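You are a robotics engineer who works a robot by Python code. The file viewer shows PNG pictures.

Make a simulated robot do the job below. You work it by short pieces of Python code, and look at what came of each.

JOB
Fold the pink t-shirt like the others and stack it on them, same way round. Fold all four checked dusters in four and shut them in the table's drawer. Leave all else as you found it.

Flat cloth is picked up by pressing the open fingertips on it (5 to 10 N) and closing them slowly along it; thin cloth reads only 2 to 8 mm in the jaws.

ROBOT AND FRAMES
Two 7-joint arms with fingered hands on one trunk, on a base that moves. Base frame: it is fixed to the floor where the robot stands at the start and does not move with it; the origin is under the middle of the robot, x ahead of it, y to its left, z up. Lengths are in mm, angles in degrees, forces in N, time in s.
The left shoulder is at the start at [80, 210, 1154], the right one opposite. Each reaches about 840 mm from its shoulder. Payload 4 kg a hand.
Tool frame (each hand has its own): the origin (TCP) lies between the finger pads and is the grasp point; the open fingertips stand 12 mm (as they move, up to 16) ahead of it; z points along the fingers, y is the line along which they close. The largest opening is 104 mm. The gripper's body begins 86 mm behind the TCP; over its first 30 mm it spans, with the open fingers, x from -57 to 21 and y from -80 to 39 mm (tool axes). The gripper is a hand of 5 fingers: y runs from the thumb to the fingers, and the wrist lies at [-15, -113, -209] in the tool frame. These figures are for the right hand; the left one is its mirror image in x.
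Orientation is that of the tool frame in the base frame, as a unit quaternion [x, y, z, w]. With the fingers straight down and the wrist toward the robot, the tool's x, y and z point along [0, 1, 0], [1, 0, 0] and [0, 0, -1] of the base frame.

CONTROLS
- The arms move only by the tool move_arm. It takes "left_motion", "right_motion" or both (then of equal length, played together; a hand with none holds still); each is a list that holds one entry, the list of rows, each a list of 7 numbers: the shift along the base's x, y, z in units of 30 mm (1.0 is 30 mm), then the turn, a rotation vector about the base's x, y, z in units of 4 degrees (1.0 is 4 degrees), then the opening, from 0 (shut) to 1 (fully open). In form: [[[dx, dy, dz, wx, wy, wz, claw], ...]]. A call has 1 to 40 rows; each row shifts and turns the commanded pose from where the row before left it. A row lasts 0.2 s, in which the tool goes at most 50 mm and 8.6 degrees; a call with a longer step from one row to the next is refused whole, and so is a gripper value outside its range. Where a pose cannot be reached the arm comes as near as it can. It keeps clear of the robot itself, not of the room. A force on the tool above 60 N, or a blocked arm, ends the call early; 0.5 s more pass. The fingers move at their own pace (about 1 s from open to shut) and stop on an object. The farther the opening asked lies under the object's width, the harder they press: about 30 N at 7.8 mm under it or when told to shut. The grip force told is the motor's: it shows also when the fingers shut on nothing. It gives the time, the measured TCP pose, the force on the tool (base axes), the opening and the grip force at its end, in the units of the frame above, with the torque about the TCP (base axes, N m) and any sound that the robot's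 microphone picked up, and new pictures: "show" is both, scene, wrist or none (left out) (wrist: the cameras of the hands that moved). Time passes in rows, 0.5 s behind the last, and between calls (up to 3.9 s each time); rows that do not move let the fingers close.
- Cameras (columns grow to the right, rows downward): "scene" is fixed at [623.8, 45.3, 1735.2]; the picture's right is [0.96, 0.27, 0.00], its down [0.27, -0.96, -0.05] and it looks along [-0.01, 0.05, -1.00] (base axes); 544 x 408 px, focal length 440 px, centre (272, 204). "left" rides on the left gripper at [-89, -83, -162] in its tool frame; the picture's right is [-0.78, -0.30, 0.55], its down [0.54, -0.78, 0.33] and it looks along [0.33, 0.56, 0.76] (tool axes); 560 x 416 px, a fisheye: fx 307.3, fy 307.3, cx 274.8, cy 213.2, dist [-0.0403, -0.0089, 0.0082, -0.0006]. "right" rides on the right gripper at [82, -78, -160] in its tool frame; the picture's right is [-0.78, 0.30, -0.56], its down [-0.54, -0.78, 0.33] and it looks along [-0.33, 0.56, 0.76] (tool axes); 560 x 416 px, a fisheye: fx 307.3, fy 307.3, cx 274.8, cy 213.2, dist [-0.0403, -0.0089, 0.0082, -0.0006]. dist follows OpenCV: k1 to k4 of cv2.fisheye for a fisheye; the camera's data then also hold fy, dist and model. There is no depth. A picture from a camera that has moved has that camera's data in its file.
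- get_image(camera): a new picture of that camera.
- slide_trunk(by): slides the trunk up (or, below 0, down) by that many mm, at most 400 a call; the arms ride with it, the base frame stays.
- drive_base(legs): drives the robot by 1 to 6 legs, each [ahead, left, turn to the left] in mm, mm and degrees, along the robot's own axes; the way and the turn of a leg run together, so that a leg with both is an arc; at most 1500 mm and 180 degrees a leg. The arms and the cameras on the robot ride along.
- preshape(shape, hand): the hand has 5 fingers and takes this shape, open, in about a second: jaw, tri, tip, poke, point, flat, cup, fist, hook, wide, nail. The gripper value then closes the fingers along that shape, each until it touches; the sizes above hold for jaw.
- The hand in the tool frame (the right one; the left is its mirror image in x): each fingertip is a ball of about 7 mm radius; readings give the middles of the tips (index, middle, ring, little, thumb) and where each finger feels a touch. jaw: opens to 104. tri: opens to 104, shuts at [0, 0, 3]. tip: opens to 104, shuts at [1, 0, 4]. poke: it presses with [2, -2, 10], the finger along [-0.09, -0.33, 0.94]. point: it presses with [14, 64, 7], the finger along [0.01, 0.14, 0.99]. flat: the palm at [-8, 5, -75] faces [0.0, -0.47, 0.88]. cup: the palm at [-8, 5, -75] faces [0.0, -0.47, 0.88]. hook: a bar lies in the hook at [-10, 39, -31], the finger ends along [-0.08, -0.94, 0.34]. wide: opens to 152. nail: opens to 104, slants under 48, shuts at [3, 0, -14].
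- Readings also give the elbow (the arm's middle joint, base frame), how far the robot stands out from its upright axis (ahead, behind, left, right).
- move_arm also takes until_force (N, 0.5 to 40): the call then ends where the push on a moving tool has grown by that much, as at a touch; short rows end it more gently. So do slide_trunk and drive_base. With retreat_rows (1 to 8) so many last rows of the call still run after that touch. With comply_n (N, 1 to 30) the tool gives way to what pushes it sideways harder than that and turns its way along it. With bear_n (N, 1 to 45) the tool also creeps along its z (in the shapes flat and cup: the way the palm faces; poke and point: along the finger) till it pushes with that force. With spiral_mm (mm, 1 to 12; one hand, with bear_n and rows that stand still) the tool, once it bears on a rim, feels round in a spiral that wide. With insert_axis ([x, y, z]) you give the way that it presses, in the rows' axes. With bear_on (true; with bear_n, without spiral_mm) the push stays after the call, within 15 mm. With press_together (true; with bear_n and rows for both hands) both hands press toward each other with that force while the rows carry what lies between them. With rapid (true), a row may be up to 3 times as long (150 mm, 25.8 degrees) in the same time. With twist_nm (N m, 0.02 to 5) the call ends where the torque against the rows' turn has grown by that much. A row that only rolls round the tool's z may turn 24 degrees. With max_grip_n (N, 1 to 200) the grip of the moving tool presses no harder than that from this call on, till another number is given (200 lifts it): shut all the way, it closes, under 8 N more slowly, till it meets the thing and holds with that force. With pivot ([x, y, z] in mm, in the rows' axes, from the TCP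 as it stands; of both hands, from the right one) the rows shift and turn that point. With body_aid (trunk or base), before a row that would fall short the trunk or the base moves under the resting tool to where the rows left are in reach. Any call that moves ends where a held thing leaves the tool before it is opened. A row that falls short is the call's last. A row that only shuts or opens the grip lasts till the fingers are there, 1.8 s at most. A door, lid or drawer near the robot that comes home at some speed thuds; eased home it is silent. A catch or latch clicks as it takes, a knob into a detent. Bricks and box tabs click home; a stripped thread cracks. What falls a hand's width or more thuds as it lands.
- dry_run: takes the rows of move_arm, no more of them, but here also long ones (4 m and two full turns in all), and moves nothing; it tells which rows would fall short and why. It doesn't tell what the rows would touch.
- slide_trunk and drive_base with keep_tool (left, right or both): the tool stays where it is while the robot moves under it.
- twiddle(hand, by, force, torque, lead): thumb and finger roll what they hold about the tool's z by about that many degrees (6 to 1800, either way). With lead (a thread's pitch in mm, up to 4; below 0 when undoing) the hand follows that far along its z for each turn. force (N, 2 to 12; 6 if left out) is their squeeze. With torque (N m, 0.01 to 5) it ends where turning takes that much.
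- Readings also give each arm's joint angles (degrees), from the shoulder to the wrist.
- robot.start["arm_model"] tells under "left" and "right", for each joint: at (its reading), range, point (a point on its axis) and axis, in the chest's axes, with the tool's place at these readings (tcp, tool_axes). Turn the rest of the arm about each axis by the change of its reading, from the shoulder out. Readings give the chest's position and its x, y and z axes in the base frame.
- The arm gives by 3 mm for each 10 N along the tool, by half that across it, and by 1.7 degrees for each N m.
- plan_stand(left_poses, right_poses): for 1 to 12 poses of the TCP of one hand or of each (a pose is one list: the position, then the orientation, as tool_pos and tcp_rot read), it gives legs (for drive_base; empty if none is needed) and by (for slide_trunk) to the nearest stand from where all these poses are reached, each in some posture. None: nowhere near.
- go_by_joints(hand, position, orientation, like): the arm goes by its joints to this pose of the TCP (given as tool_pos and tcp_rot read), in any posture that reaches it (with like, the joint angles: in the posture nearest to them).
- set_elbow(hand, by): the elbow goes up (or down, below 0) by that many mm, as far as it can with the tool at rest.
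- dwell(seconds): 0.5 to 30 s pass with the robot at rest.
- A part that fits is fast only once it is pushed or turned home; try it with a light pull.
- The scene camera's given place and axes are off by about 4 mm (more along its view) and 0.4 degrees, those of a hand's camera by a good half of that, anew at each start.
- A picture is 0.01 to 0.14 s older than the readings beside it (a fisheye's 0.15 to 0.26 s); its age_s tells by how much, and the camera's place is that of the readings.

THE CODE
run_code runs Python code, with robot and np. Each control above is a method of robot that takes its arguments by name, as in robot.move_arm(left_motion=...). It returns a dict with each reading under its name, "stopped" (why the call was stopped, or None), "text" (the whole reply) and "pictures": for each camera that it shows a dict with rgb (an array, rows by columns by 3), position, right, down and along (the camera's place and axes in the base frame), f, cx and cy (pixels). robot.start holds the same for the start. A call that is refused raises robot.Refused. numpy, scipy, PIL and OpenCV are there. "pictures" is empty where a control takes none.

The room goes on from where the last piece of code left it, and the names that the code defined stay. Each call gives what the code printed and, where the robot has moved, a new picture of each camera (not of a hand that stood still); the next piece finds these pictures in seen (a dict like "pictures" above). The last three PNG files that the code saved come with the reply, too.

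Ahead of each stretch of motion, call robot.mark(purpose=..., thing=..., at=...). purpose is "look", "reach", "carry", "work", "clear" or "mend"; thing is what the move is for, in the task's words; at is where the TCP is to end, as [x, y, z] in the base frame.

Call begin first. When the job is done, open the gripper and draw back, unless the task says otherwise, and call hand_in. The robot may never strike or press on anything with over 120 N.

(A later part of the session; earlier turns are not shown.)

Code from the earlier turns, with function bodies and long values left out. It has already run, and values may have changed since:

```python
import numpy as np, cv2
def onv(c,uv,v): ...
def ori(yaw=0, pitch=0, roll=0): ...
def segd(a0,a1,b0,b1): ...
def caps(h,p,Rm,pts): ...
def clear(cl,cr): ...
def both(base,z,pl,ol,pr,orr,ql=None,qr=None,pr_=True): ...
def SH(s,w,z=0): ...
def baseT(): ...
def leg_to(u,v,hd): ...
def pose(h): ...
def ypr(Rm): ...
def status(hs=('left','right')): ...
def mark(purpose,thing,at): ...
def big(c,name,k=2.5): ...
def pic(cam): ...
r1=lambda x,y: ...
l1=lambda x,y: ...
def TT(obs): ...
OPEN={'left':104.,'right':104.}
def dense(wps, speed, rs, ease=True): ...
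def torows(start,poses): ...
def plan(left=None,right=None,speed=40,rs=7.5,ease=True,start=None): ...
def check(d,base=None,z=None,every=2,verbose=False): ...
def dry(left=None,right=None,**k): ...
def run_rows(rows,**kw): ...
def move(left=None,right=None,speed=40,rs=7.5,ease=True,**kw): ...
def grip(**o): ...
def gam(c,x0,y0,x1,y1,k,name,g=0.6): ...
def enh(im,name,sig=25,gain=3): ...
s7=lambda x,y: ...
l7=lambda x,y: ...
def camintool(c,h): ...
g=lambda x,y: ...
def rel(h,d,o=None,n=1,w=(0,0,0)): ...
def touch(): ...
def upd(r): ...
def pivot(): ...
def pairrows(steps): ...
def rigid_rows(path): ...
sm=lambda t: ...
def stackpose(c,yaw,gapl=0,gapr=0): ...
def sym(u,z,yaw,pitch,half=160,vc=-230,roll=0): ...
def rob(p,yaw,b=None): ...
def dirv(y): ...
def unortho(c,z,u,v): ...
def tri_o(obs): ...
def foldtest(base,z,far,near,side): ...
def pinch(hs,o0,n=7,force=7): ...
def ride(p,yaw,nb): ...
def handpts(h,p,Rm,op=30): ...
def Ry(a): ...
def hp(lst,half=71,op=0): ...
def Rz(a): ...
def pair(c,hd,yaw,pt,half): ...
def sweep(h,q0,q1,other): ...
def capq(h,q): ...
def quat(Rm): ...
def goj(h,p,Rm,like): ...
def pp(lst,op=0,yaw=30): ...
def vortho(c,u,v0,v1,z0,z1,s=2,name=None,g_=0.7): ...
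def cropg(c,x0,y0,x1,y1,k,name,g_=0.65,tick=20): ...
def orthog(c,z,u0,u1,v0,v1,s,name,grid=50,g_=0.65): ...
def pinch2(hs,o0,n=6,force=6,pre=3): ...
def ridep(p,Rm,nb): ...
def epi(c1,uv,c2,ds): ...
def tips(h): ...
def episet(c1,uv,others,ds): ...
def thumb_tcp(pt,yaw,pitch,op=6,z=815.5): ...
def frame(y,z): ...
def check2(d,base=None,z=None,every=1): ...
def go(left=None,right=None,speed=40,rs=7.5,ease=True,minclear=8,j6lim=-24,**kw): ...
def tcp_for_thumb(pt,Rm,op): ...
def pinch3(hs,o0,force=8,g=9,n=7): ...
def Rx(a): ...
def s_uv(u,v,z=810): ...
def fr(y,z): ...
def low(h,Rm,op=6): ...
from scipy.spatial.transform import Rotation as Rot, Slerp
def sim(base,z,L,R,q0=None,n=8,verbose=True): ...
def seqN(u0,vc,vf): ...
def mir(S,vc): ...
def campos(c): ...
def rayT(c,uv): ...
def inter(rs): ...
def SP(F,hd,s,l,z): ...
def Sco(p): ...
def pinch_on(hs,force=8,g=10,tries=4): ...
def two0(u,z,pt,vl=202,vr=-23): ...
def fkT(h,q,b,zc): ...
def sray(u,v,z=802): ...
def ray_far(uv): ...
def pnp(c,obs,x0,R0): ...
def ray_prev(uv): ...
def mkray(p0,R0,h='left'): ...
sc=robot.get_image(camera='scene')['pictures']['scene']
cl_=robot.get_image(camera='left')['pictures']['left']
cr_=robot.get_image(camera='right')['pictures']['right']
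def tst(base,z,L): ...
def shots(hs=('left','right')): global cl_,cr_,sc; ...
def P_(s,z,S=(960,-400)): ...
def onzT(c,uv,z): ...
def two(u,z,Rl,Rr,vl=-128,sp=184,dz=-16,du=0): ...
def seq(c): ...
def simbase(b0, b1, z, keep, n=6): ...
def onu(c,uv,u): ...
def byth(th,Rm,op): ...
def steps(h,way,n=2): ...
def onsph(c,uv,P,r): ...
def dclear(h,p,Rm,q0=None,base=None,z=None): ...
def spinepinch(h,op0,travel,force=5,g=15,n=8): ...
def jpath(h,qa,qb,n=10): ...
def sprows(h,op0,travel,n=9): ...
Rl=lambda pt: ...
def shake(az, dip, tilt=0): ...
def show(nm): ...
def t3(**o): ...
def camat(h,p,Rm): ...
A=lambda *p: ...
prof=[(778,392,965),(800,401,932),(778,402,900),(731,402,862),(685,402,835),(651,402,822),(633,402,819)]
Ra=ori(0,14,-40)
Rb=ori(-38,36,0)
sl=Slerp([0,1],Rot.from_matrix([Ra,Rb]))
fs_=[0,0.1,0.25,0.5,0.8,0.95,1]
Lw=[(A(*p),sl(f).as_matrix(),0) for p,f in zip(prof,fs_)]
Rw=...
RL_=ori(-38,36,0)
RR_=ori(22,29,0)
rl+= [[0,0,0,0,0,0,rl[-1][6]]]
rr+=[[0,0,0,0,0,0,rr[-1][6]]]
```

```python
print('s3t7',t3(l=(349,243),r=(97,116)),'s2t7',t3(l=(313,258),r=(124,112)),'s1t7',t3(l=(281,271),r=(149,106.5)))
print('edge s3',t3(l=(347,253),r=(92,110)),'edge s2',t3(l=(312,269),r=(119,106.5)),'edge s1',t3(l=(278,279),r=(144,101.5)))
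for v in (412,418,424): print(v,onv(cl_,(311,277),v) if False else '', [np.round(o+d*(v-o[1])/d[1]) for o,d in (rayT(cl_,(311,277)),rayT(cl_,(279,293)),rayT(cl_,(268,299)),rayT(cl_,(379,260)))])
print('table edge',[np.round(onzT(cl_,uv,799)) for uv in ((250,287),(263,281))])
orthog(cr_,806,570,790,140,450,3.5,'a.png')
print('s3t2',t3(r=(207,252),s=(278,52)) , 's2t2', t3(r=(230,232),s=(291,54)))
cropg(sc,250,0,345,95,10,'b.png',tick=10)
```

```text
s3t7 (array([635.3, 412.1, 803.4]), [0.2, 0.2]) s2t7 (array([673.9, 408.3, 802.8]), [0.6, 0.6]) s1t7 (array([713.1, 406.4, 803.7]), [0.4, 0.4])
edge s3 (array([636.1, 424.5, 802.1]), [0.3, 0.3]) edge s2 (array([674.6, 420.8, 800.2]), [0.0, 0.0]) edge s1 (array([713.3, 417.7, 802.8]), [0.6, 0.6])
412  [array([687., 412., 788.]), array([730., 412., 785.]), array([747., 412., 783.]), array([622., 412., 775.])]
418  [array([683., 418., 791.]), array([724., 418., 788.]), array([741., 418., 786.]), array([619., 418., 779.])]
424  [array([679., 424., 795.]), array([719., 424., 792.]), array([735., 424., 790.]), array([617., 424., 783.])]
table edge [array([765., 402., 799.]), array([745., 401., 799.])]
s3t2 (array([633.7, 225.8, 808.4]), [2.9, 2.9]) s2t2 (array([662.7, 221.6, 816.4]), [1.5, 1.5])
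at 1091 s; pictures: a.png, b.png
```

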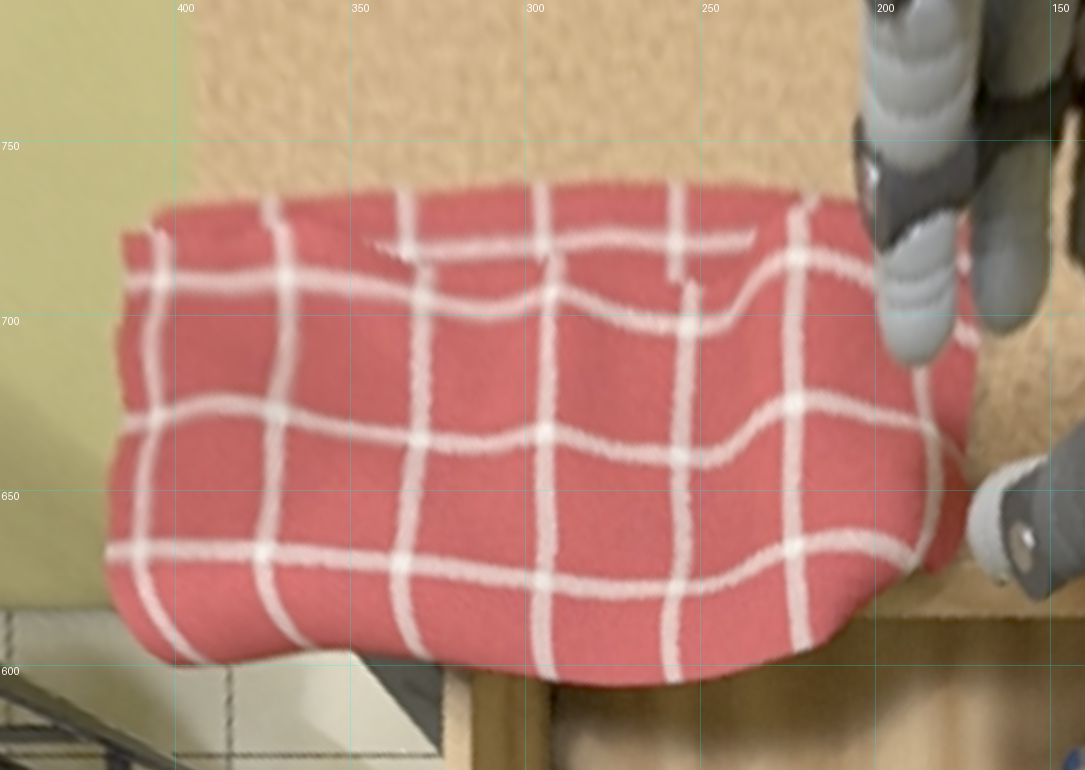

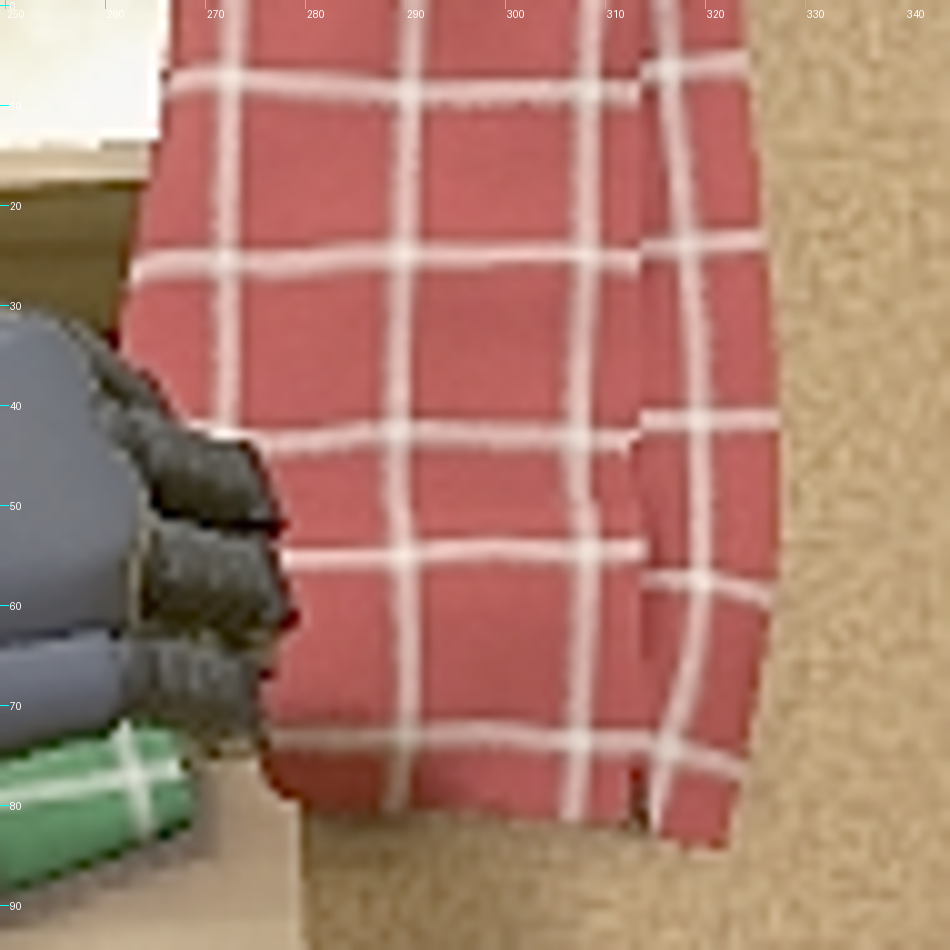

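```python
R0s=ori(-82,40,0)
S1=[byth(A(673,455,785),R0s,66),byth(A(677,430,770),R0s,72),byth(A(678,411,770),R0s,72)]
flipL=[(A(678,385,860),Rx(12)@R0s,0),(A(678,345,895),Rx(26)@R0s,0),(A(678,295,908),Rx(40)@R0s,0),(A(678,245,893),Rx(53)@R0s,0),(A(678,212,865),Rx(62)@R0s,0),(A(678,192,838),Rx(67)@R0s,0),(A(678,140,850),Rx(60)@R0s,0)]
pk=(A(560,40,915),ori(28,28,0),30)
o=sim(baseT(),1160,[s[:2] for s in S1+flipL],[pk[:2]]*10)
print(low('left',flipL[-2][1]),low('left',flipL[-2][1],24))
```

```text
0 clr 295 ('up', 'up') err [0, 0] top 0 um 733 [[28, 36, -13, 49, 84, -98, -97], [31, -2, 6, 126, 56, -86, -49]]
1 clr 295 ('up', 'up') err [0, 0] top 0 um 737 [[25, 35, -14, 49, 84, -94, -98], [31, -2, 6, 126, 56, -86, -49]]
2 clr 295 ('up', 'up') err [0, 0] top 0 um 738 [[23, 34, -14, 50, 85, -92, -97], [31, -2, 6, 126, 56, -86, -49]]
3 clr 295 ('up', 'up') err [0, 0] top 0 um 737 [[24, 36, -18, 69, 76, -94, -80], [31, -2, 6, 126, 56, -86, -49]]
4 clr 272 ('hand', 'fing') err [0, 0] top 0 um 734 [[18, 41, -23, 78, 65, -93, -64], [31, -2, 6, 126, 56, -86, -49]]
5 clr 212 ('hand', 'hand') err [0, 0] top 0 um 734 [[9, 49, -30, 79, 55, -94, -51], [31, -2, 6, 126, 56, -86, -49]]
6 clr 157 ('hand', 'fing') err [0, 0] top 0 um 734 [[-1, 55, -37, 71, 46, -94, -43], [31, -2, 6, 126, 56, -86, -49]]
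7 clr 121 ('hand', 'fing') err [0, 0] top 0 um 734 [[-9, 59, -42, 61, 41, -92, -39], [31, -2, 6, 126, 56, -86, -49]]
8 clr 101 ('cam', 'hand') err [0, 0] top 0 um 734 [[-15, 61, -44, 52, 39, -89, -38], [31, -2, 6, 126, 56, -86, -49]]
9 clr 73 ('cam', 'hand') err [0, 0] top 0 um 734 [[-20, 63, -41, 47, 41, -83, -37], [31, -2, 6, 126, 56, -86, -49]]
[-16, -14, -8, 7, -5, 11, 13, 17, 31, 61, 54, 124, 116] [-20, -18, -12, 3, -1, 7, 8, 13, 27, 61, 54, 124, 116]
at 1091 s; pictures: none, as the robot has not moved
```

```python
mark('mend','red duster',S1[-1][0])
ok=go(left=S1,right=[(A(580,140,905),ori(24,20,0),24),(A(568,80,913),ori(26,25,0),28),pk],speed=24,rs=6)
status(); shots()
cropg(cl_,200,170,400,390,5,'a.png',tick=20)
```

```text
rows 8 clear (258, ('fing', 'fing'), 0) j6max {'left': -92, 'right': -75} err 0 shelf top 0 umax 738 vmin -118 zlow 808 {'left': [23, 34, -14, 50, 85, -92, -97], 'right': [31, -2, 7, 126, 56, -86, -49]}
  >> left joints allow a turn about the tool's z of: [80.0, -250.0] | right joints allow a turn about the tool's z of: [100.0, -220.0] | stops so far: 1
t 1093.4 stopped None base [153.5 273.3  -0.4] chest z 1160.1
  left [682.2 379.6 800.4] ypr [-82.3  40.3   0.4] w 69.3 g 0.0 F [ 2.5 -1.8  0.5] q [ 22  33 -13  52  84 -92 -97] elb [369.  544.2 899. ]
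  right [559.8  39.2 915.1] ypr [28.2 28.3 -0.1] w 30.8 g 0.1 F [-2.7  3.2 -0.3] q [ 31  -2   8 126  58 -87 -50] elb [207.2  82.6 861. ]
at 1093 s; pictures: scene, right, left, l.png, r.png, a.png
```

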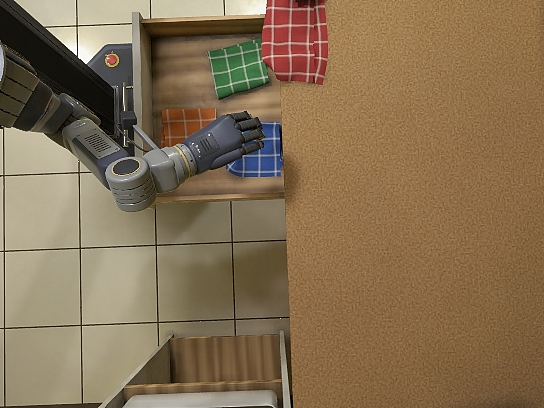

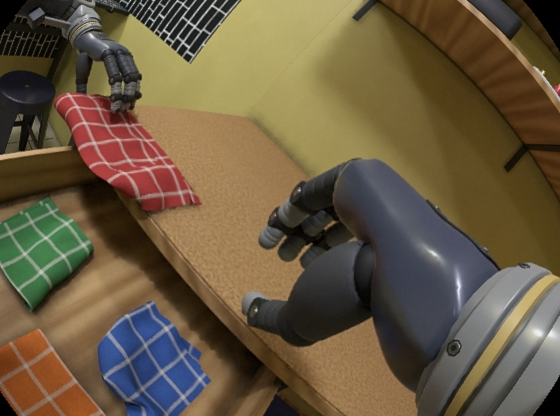

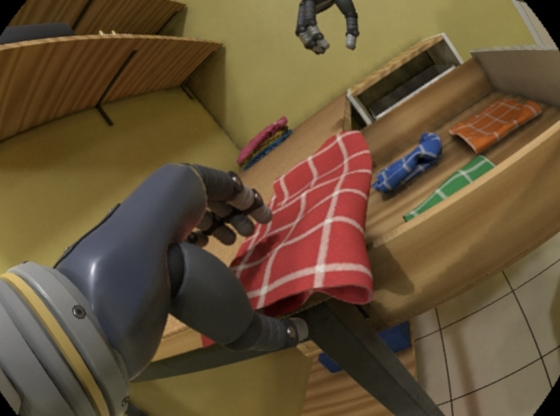

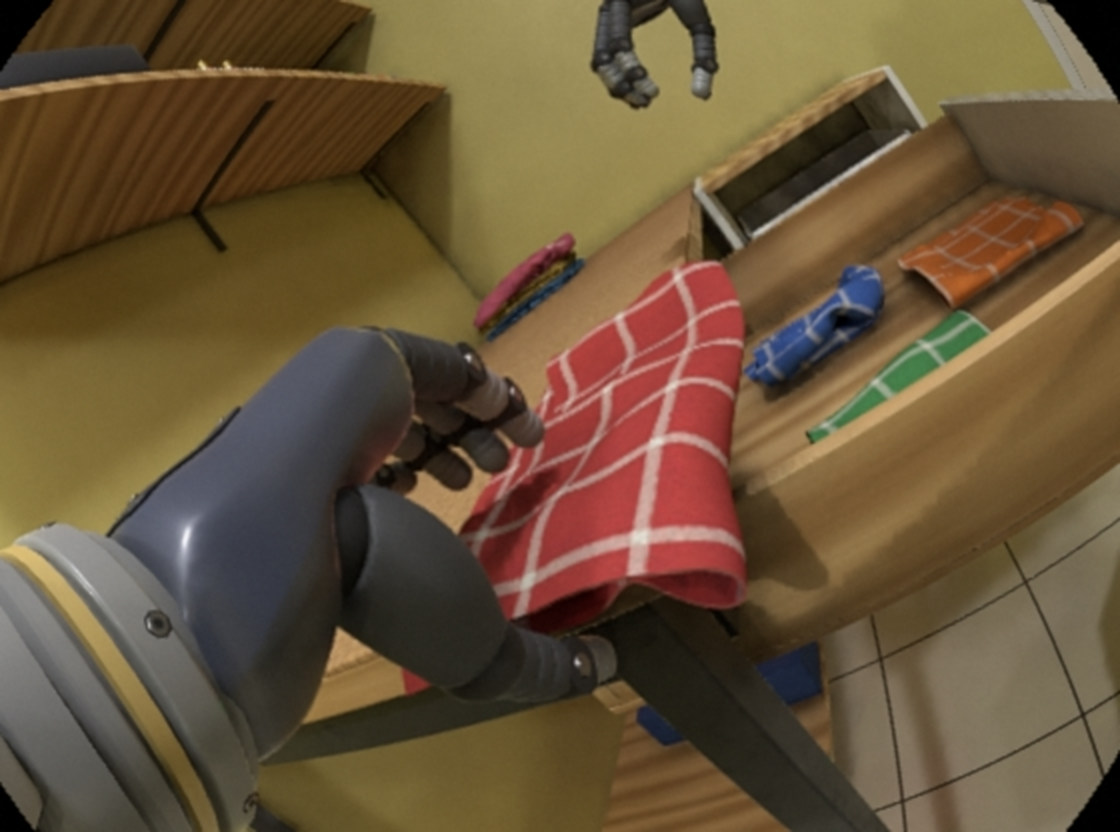

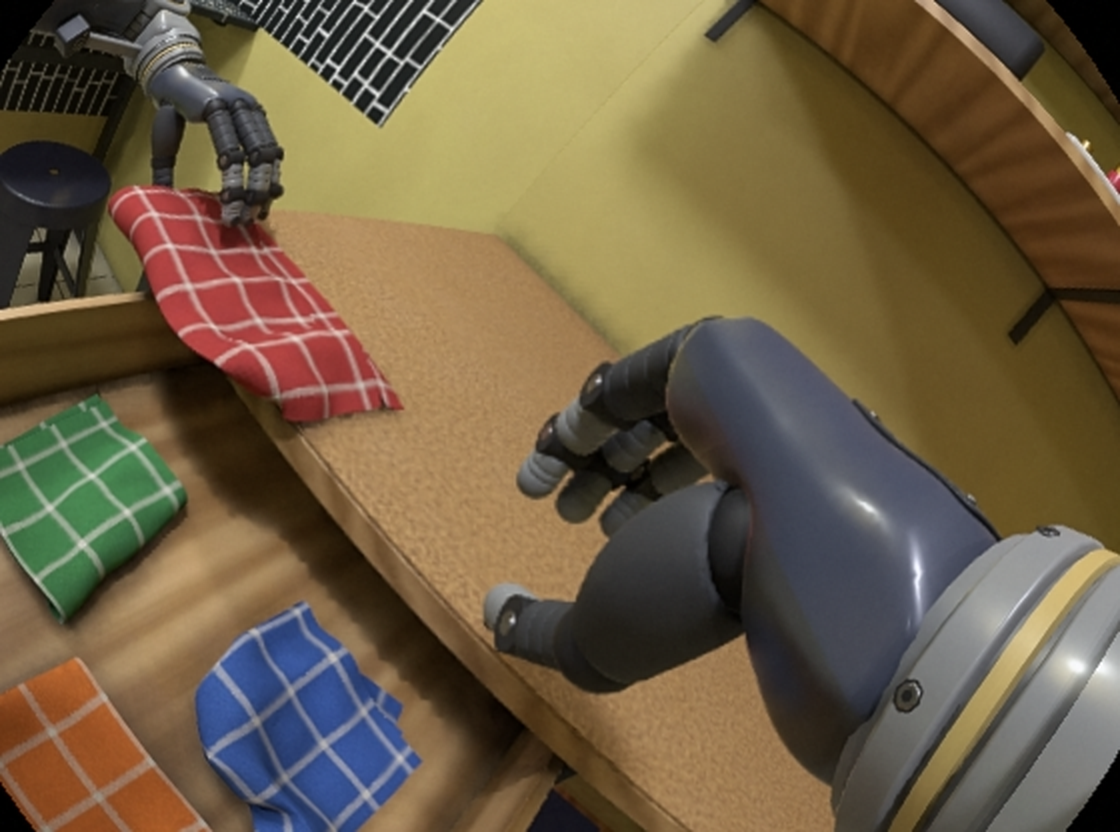

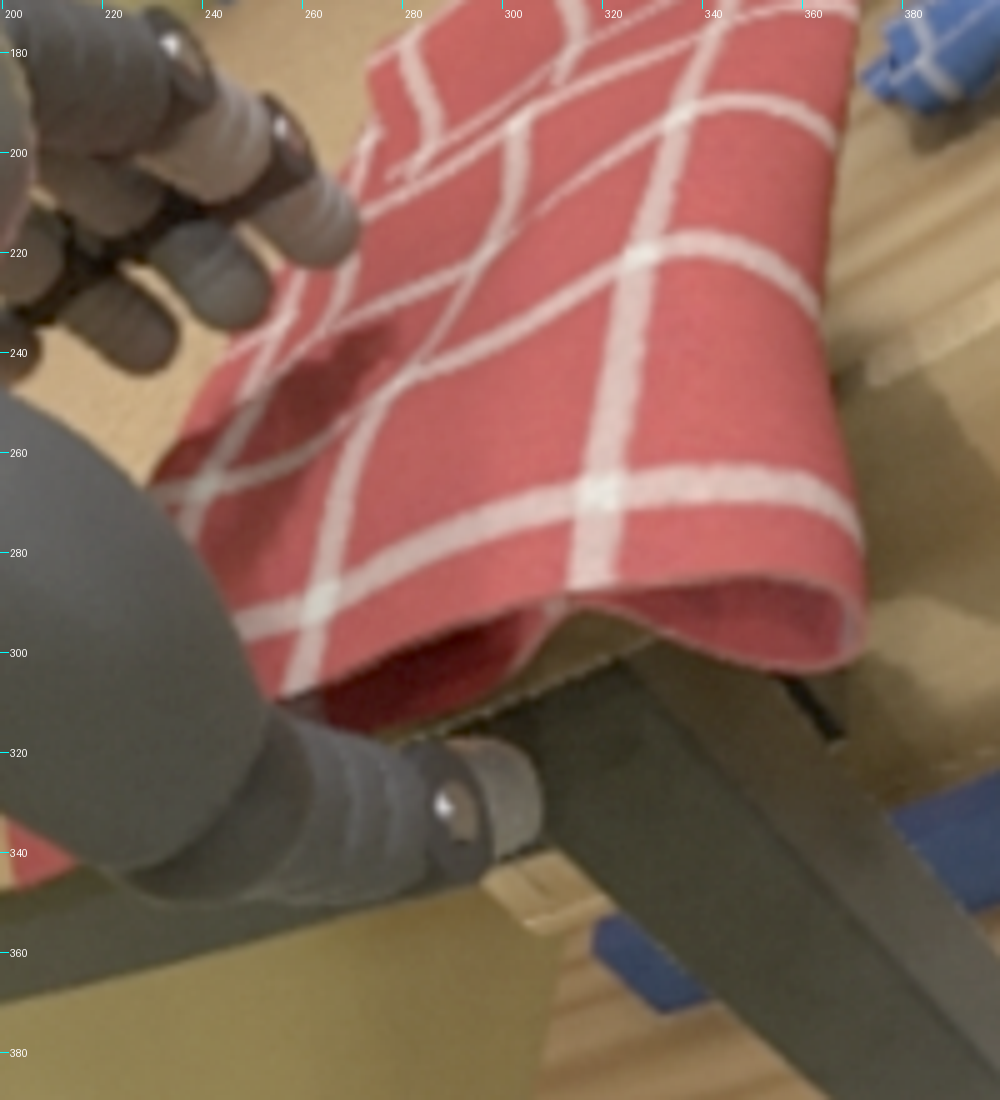

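```python
S2=[byth(A(678,409.5,776),R0s,66),byth(A(678,409.5,789),R0s,48),byth(A(678,409.5,802),R0s,28),byth(A(678,406.5,809),R0s,13),byth(A(678,404.5,812),R0s,4)]
mark('mend','red duster',S2[-1][0])
rows=steps('left',S2,2)+[[0,0,0,0,0,0,0]]*2
upd(robot.move_arm(left_motion=[rows],max_grip_n=15,show='none')); OPEN['left']=0
status(['left']); shots()
cropg(cl_,200,170,400,390,5,'a.png',tick=20)
```

```text
t 1096.6 stopped None base [153.6 273.2  -0.4] chest z 1160.1
  left [679.4 399.  820.4] ypr [-82.3  40.4   0.4] w 6.9 g 14.5 F [ 2.4 -1.5  0.3] q [ 24  34 -13  54  84 -95 -94] elb [369.  550.6 900. ]
at 1097 s; pictures: scene, left, l.png, r.png, a.png
```

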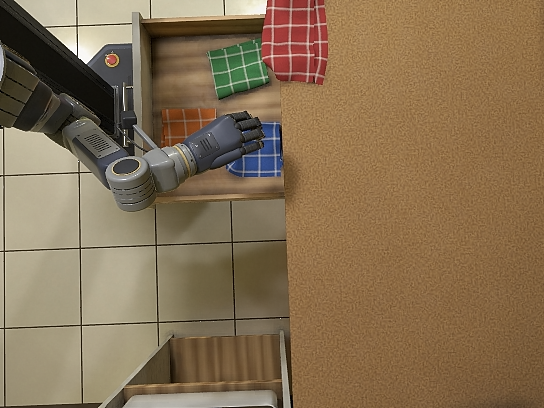

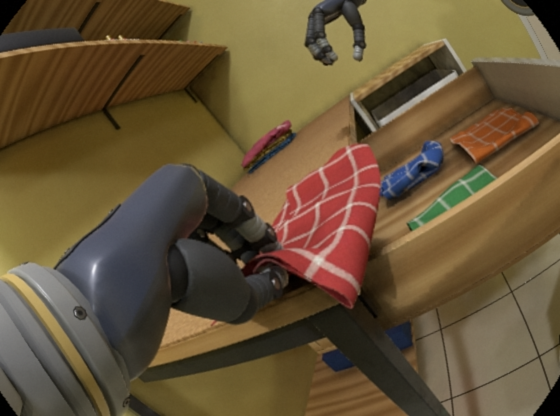

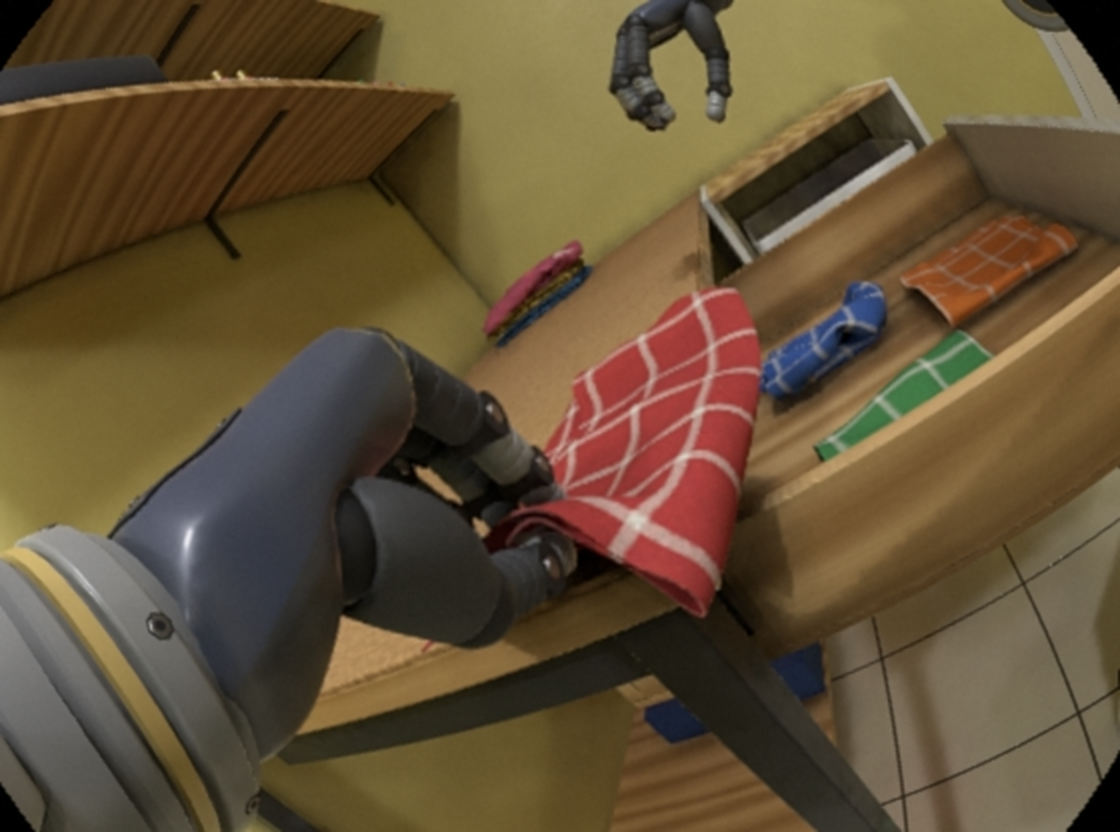

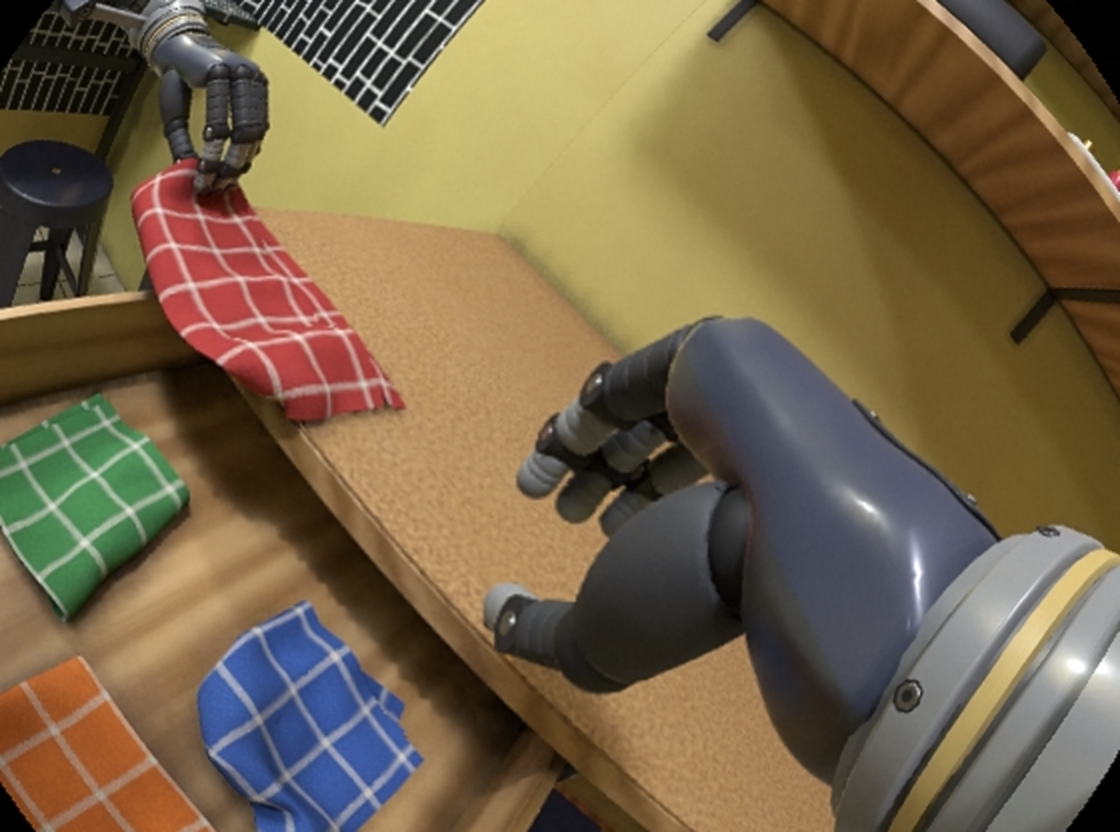

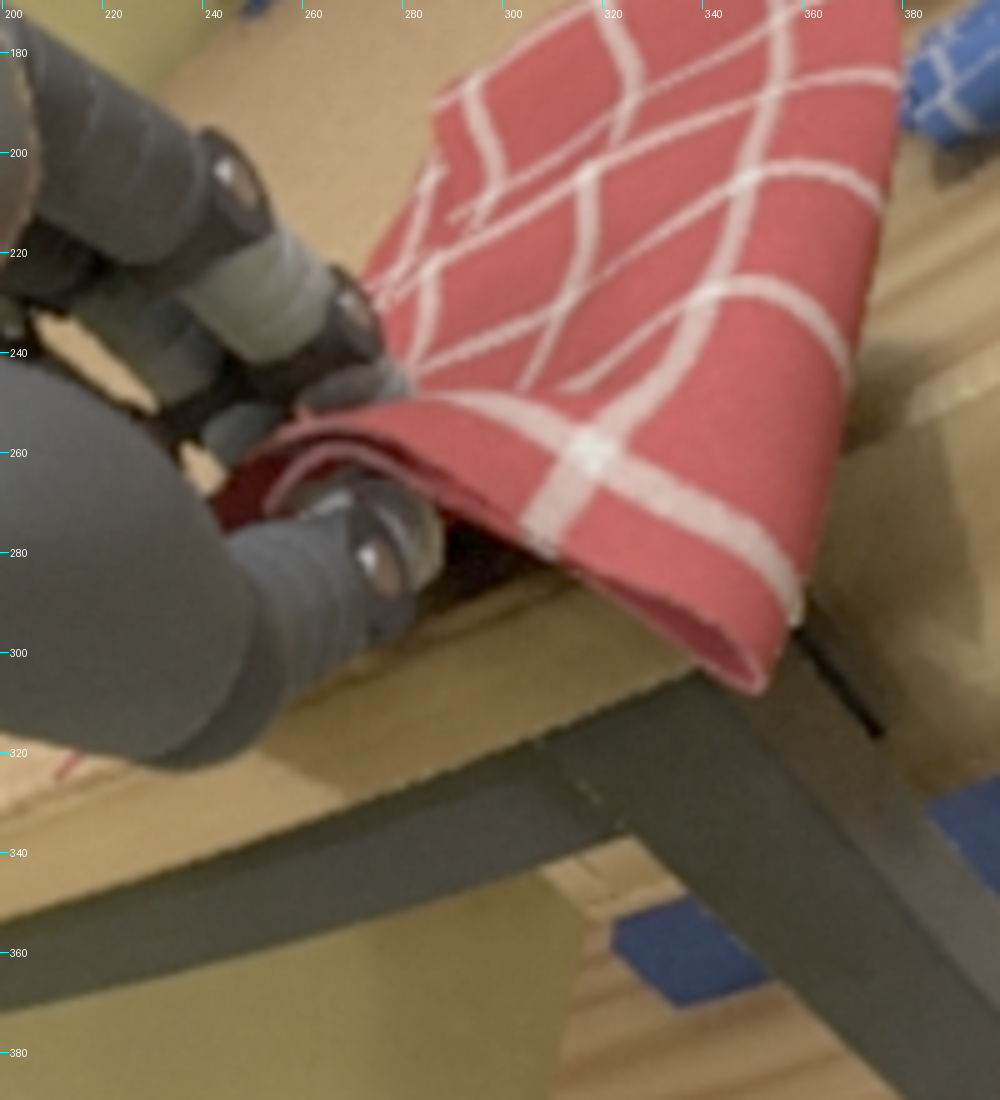

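```python
mark('mend','red duster',(678,192,838))
ok=go(left=[(A(679,381,858),Rx(12)@R0s,0),(A(678,344,892),Rx(27)@R0s,0),(A(678,295,906),Rx(42)@R0s,0),(A(678,250,895),Rx(54)@R0s,0)],speed=20,rs=6)
status(['left']); shots()
```

```text
rows 11 clear (161, ('hand', 'fing'), 10) j6max {'left': -93} err 0 shelf top 0 umax 735 vmin 0 zlow 840 {'left': [-1, 55, -36, 71, 45, -95, -43]}
  >> left joints allow a turn about the tool's z of: [70.0, -180.0] | stops so far: 1
t 1100.0 stopped None base [153.6 273.2  -0.4] chest z 1160.4
  left [677.6 251.2 895.1] ypr [-83.4 -13.7   6.9] w 3.6 g 15.0 F [ 1.2 -1.3 -0.9] q [ -1  55 -38  72  45 -95 -42] elb [471.1 492.6 977. ]
at 1100 s; pictures: scene, left, s.png, l.png, r.png
```

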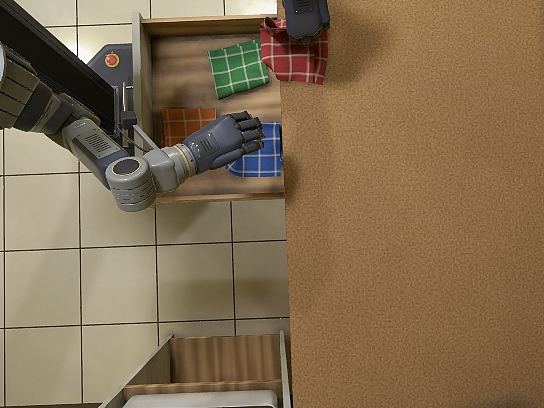

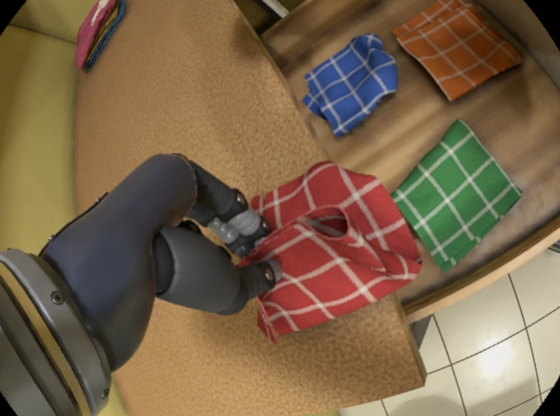

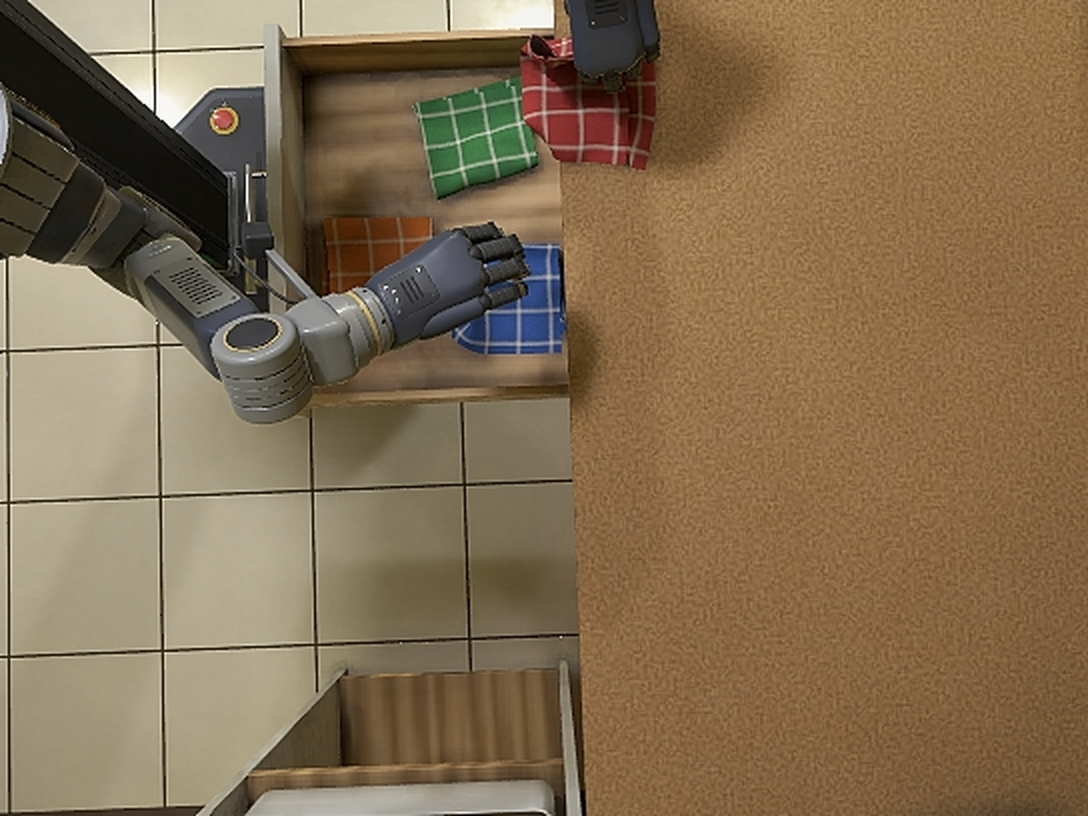

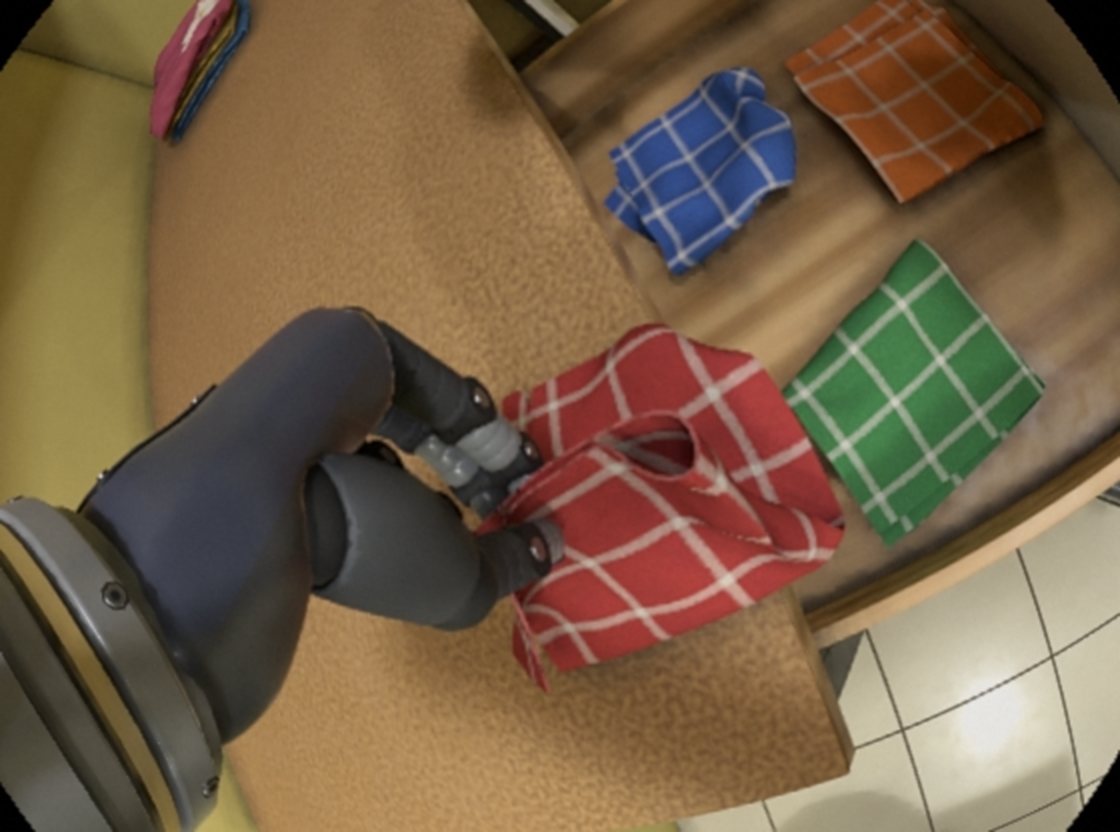

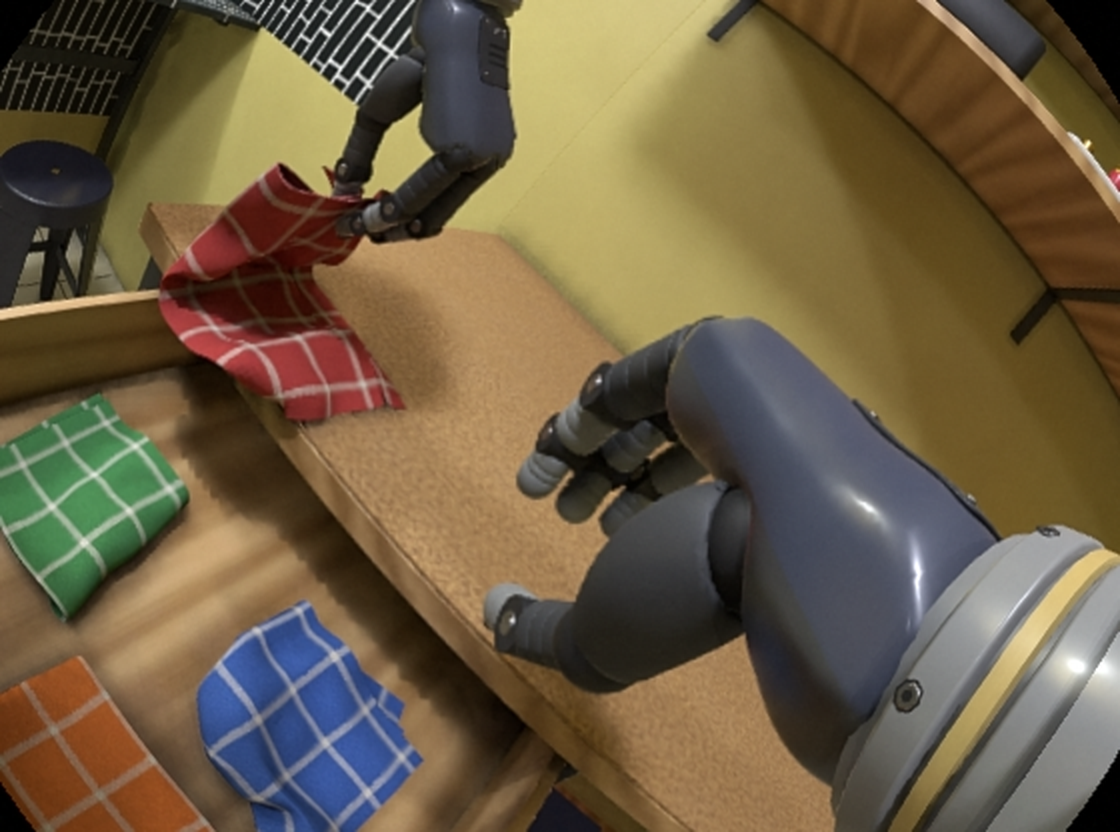

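```python
ok=go(left=[(A(678,218,870),Rx(62)@R0s,0),(A(678,196,842),Rx(68)@R0s,0)],speed=16,rs=5)
status(['left']); shots()
orthog(sc,812,560,820,120,350,4,'a.png')
cropg(cl_,220,170,440,380,5,'b.png',tick=20)
cropg(cr_,65,90,265,250,6,'c.png',tick=20)
```

```text
rows 6 clear (104, ('cam', 'hand'), 5) j6max {'left': -90} err 0 shelf top 0 umax 734 vmin 0 zlow 847 {'left': [-15, 61, -44, 52, 39, -90, -38]}
  >> left joints allow a turn about the tool's z of: [40.0, -90.0] | stops so far: 1
t 1105.6 stopped None base [153.5 273.3  -0.4] chest z 1160.4
  left [677.5 196.  841.7] ypr [-83.2 -27.9   8.3] w 3.6 g 15.0 F [ 0.7 -1.5 -1. ] q [-16  61 -44  53  38 -90 -38] elb [ 483.2  428.8 1004. ]
at 1106 s; pictures: scene, left, a.png, b.png, c.png
```

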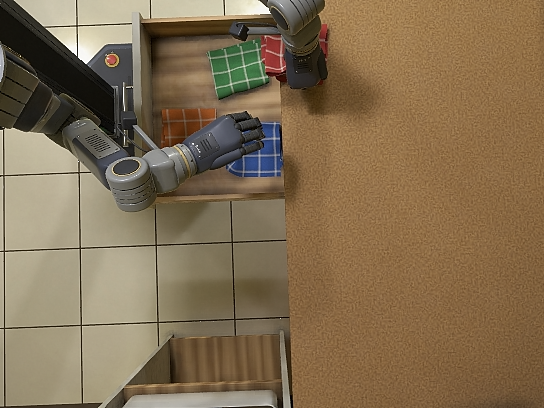

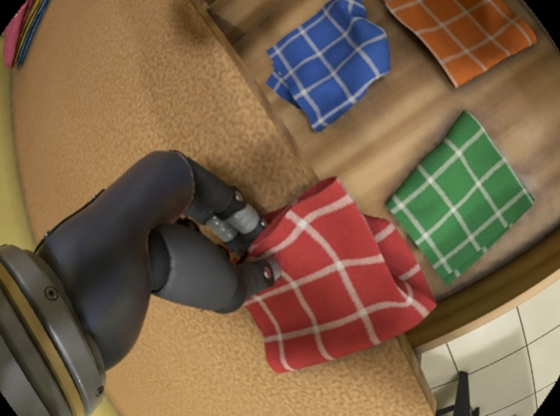

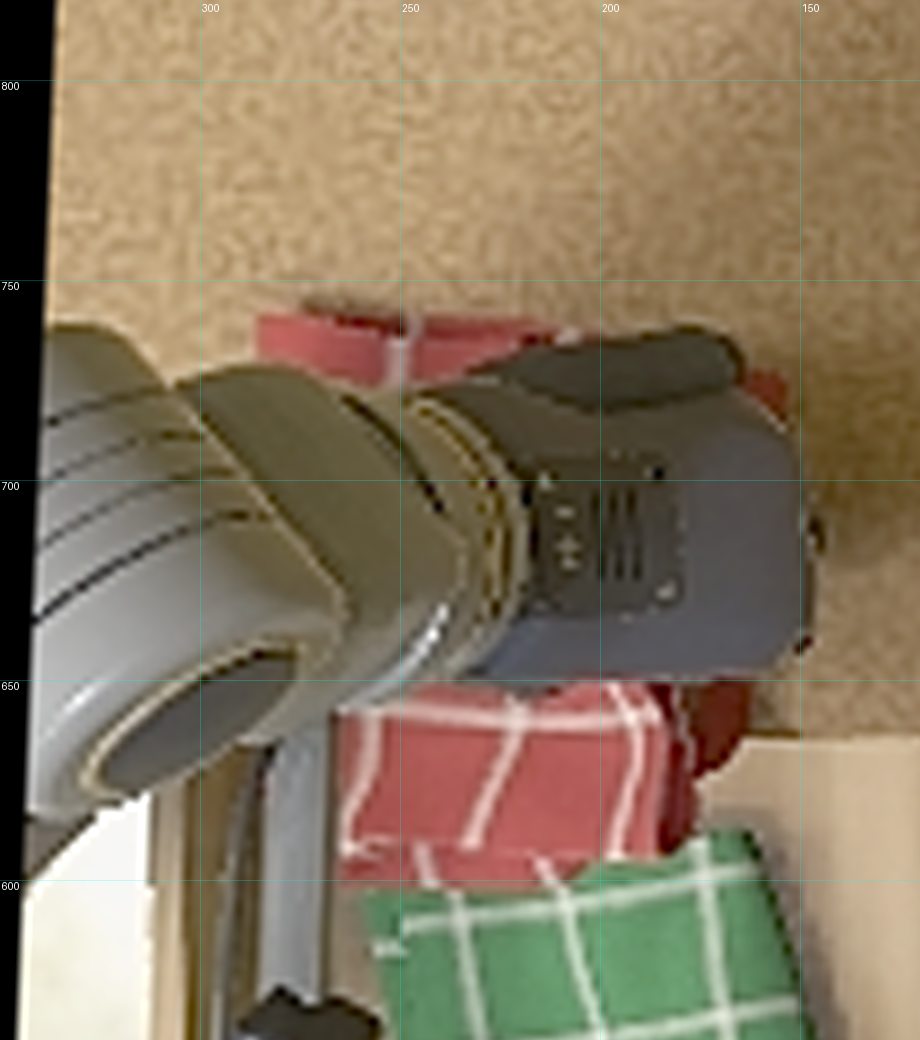

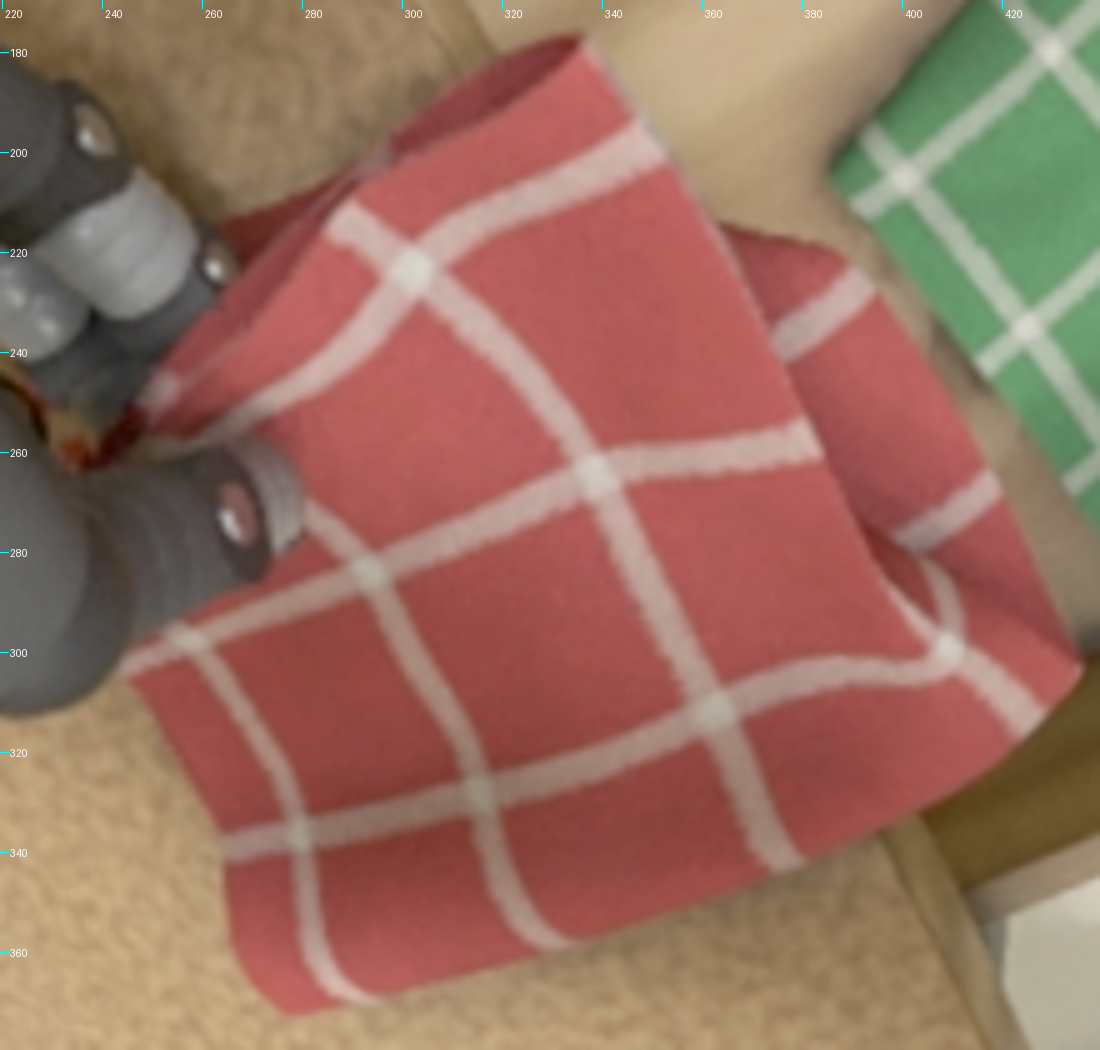

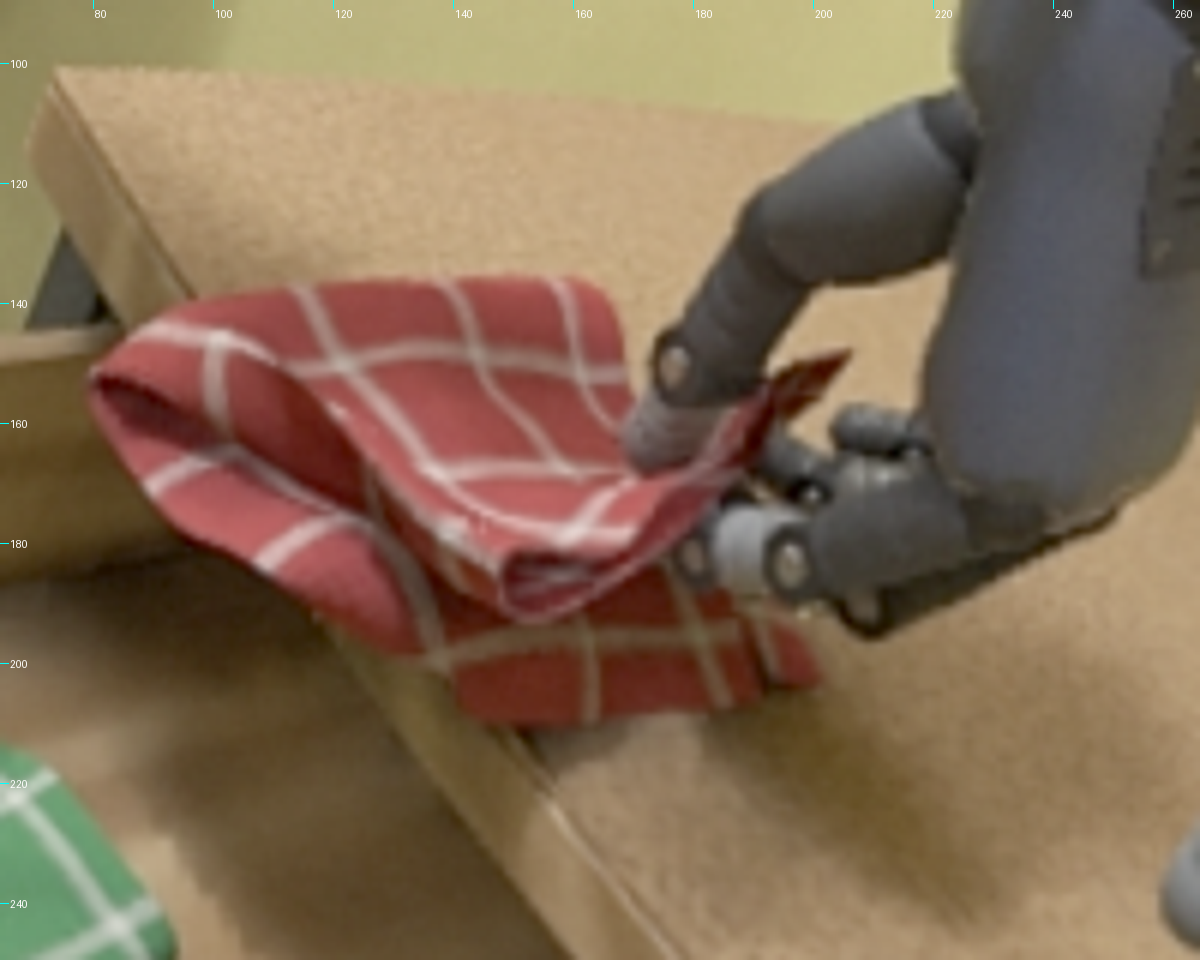

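```python
Re=Rx(68)@R0s
mark('clear','red duster',(690,120,900))
rows=steps('left',[(A(677,190,833),Re,0),(A(677,190,833),Re,24)],2); rows+=[[0,0,0,0,0,0,rows[-1][6]]]
upd(robot.move_arm(left_motion=[rows],show='none')); OPEN['left']=24
ok=go(left=[(A(678,165,838),Rx(66)@R0s,26),(A(682,138,858),Rx(60)@R0s,28),(A(700,140,920),Rx(48)@R0s,28)],speed=18,rs=5)
status(['left']); shots()
orthog(sc,812,560,820,120,350,4,'a.png')
cropg(cr_,65,90,265,250,6,'c.png',tick=20)
```

```text
rows 8 clear (72, ('cam', 'hand'), 2) j6max {'left': -83} err 0 shelf top 0 umax 756 vmin 0 zlow 839 {'left': [-15, 66, -34, 52, 48, -84, -41]}
  >> left joints allow a turn about the tool's z of: [40.0, -140.0] | stops so far: 1
t 1109.5 stopped None base [153.5 273.3  -0.4] chest z 1160.5
  left [700.1 140.  920.1] ypr [-83.8  -7.8   6.2] w 27.7 g 0.1 F [ 1.  -1.8 -0.2] q [-15  66 -35  53  48 -84 -40] elb [ 494.6  425.1 1024. ]
at 1109 s; pictures: scene, left, r.png, a.png, c.png
```

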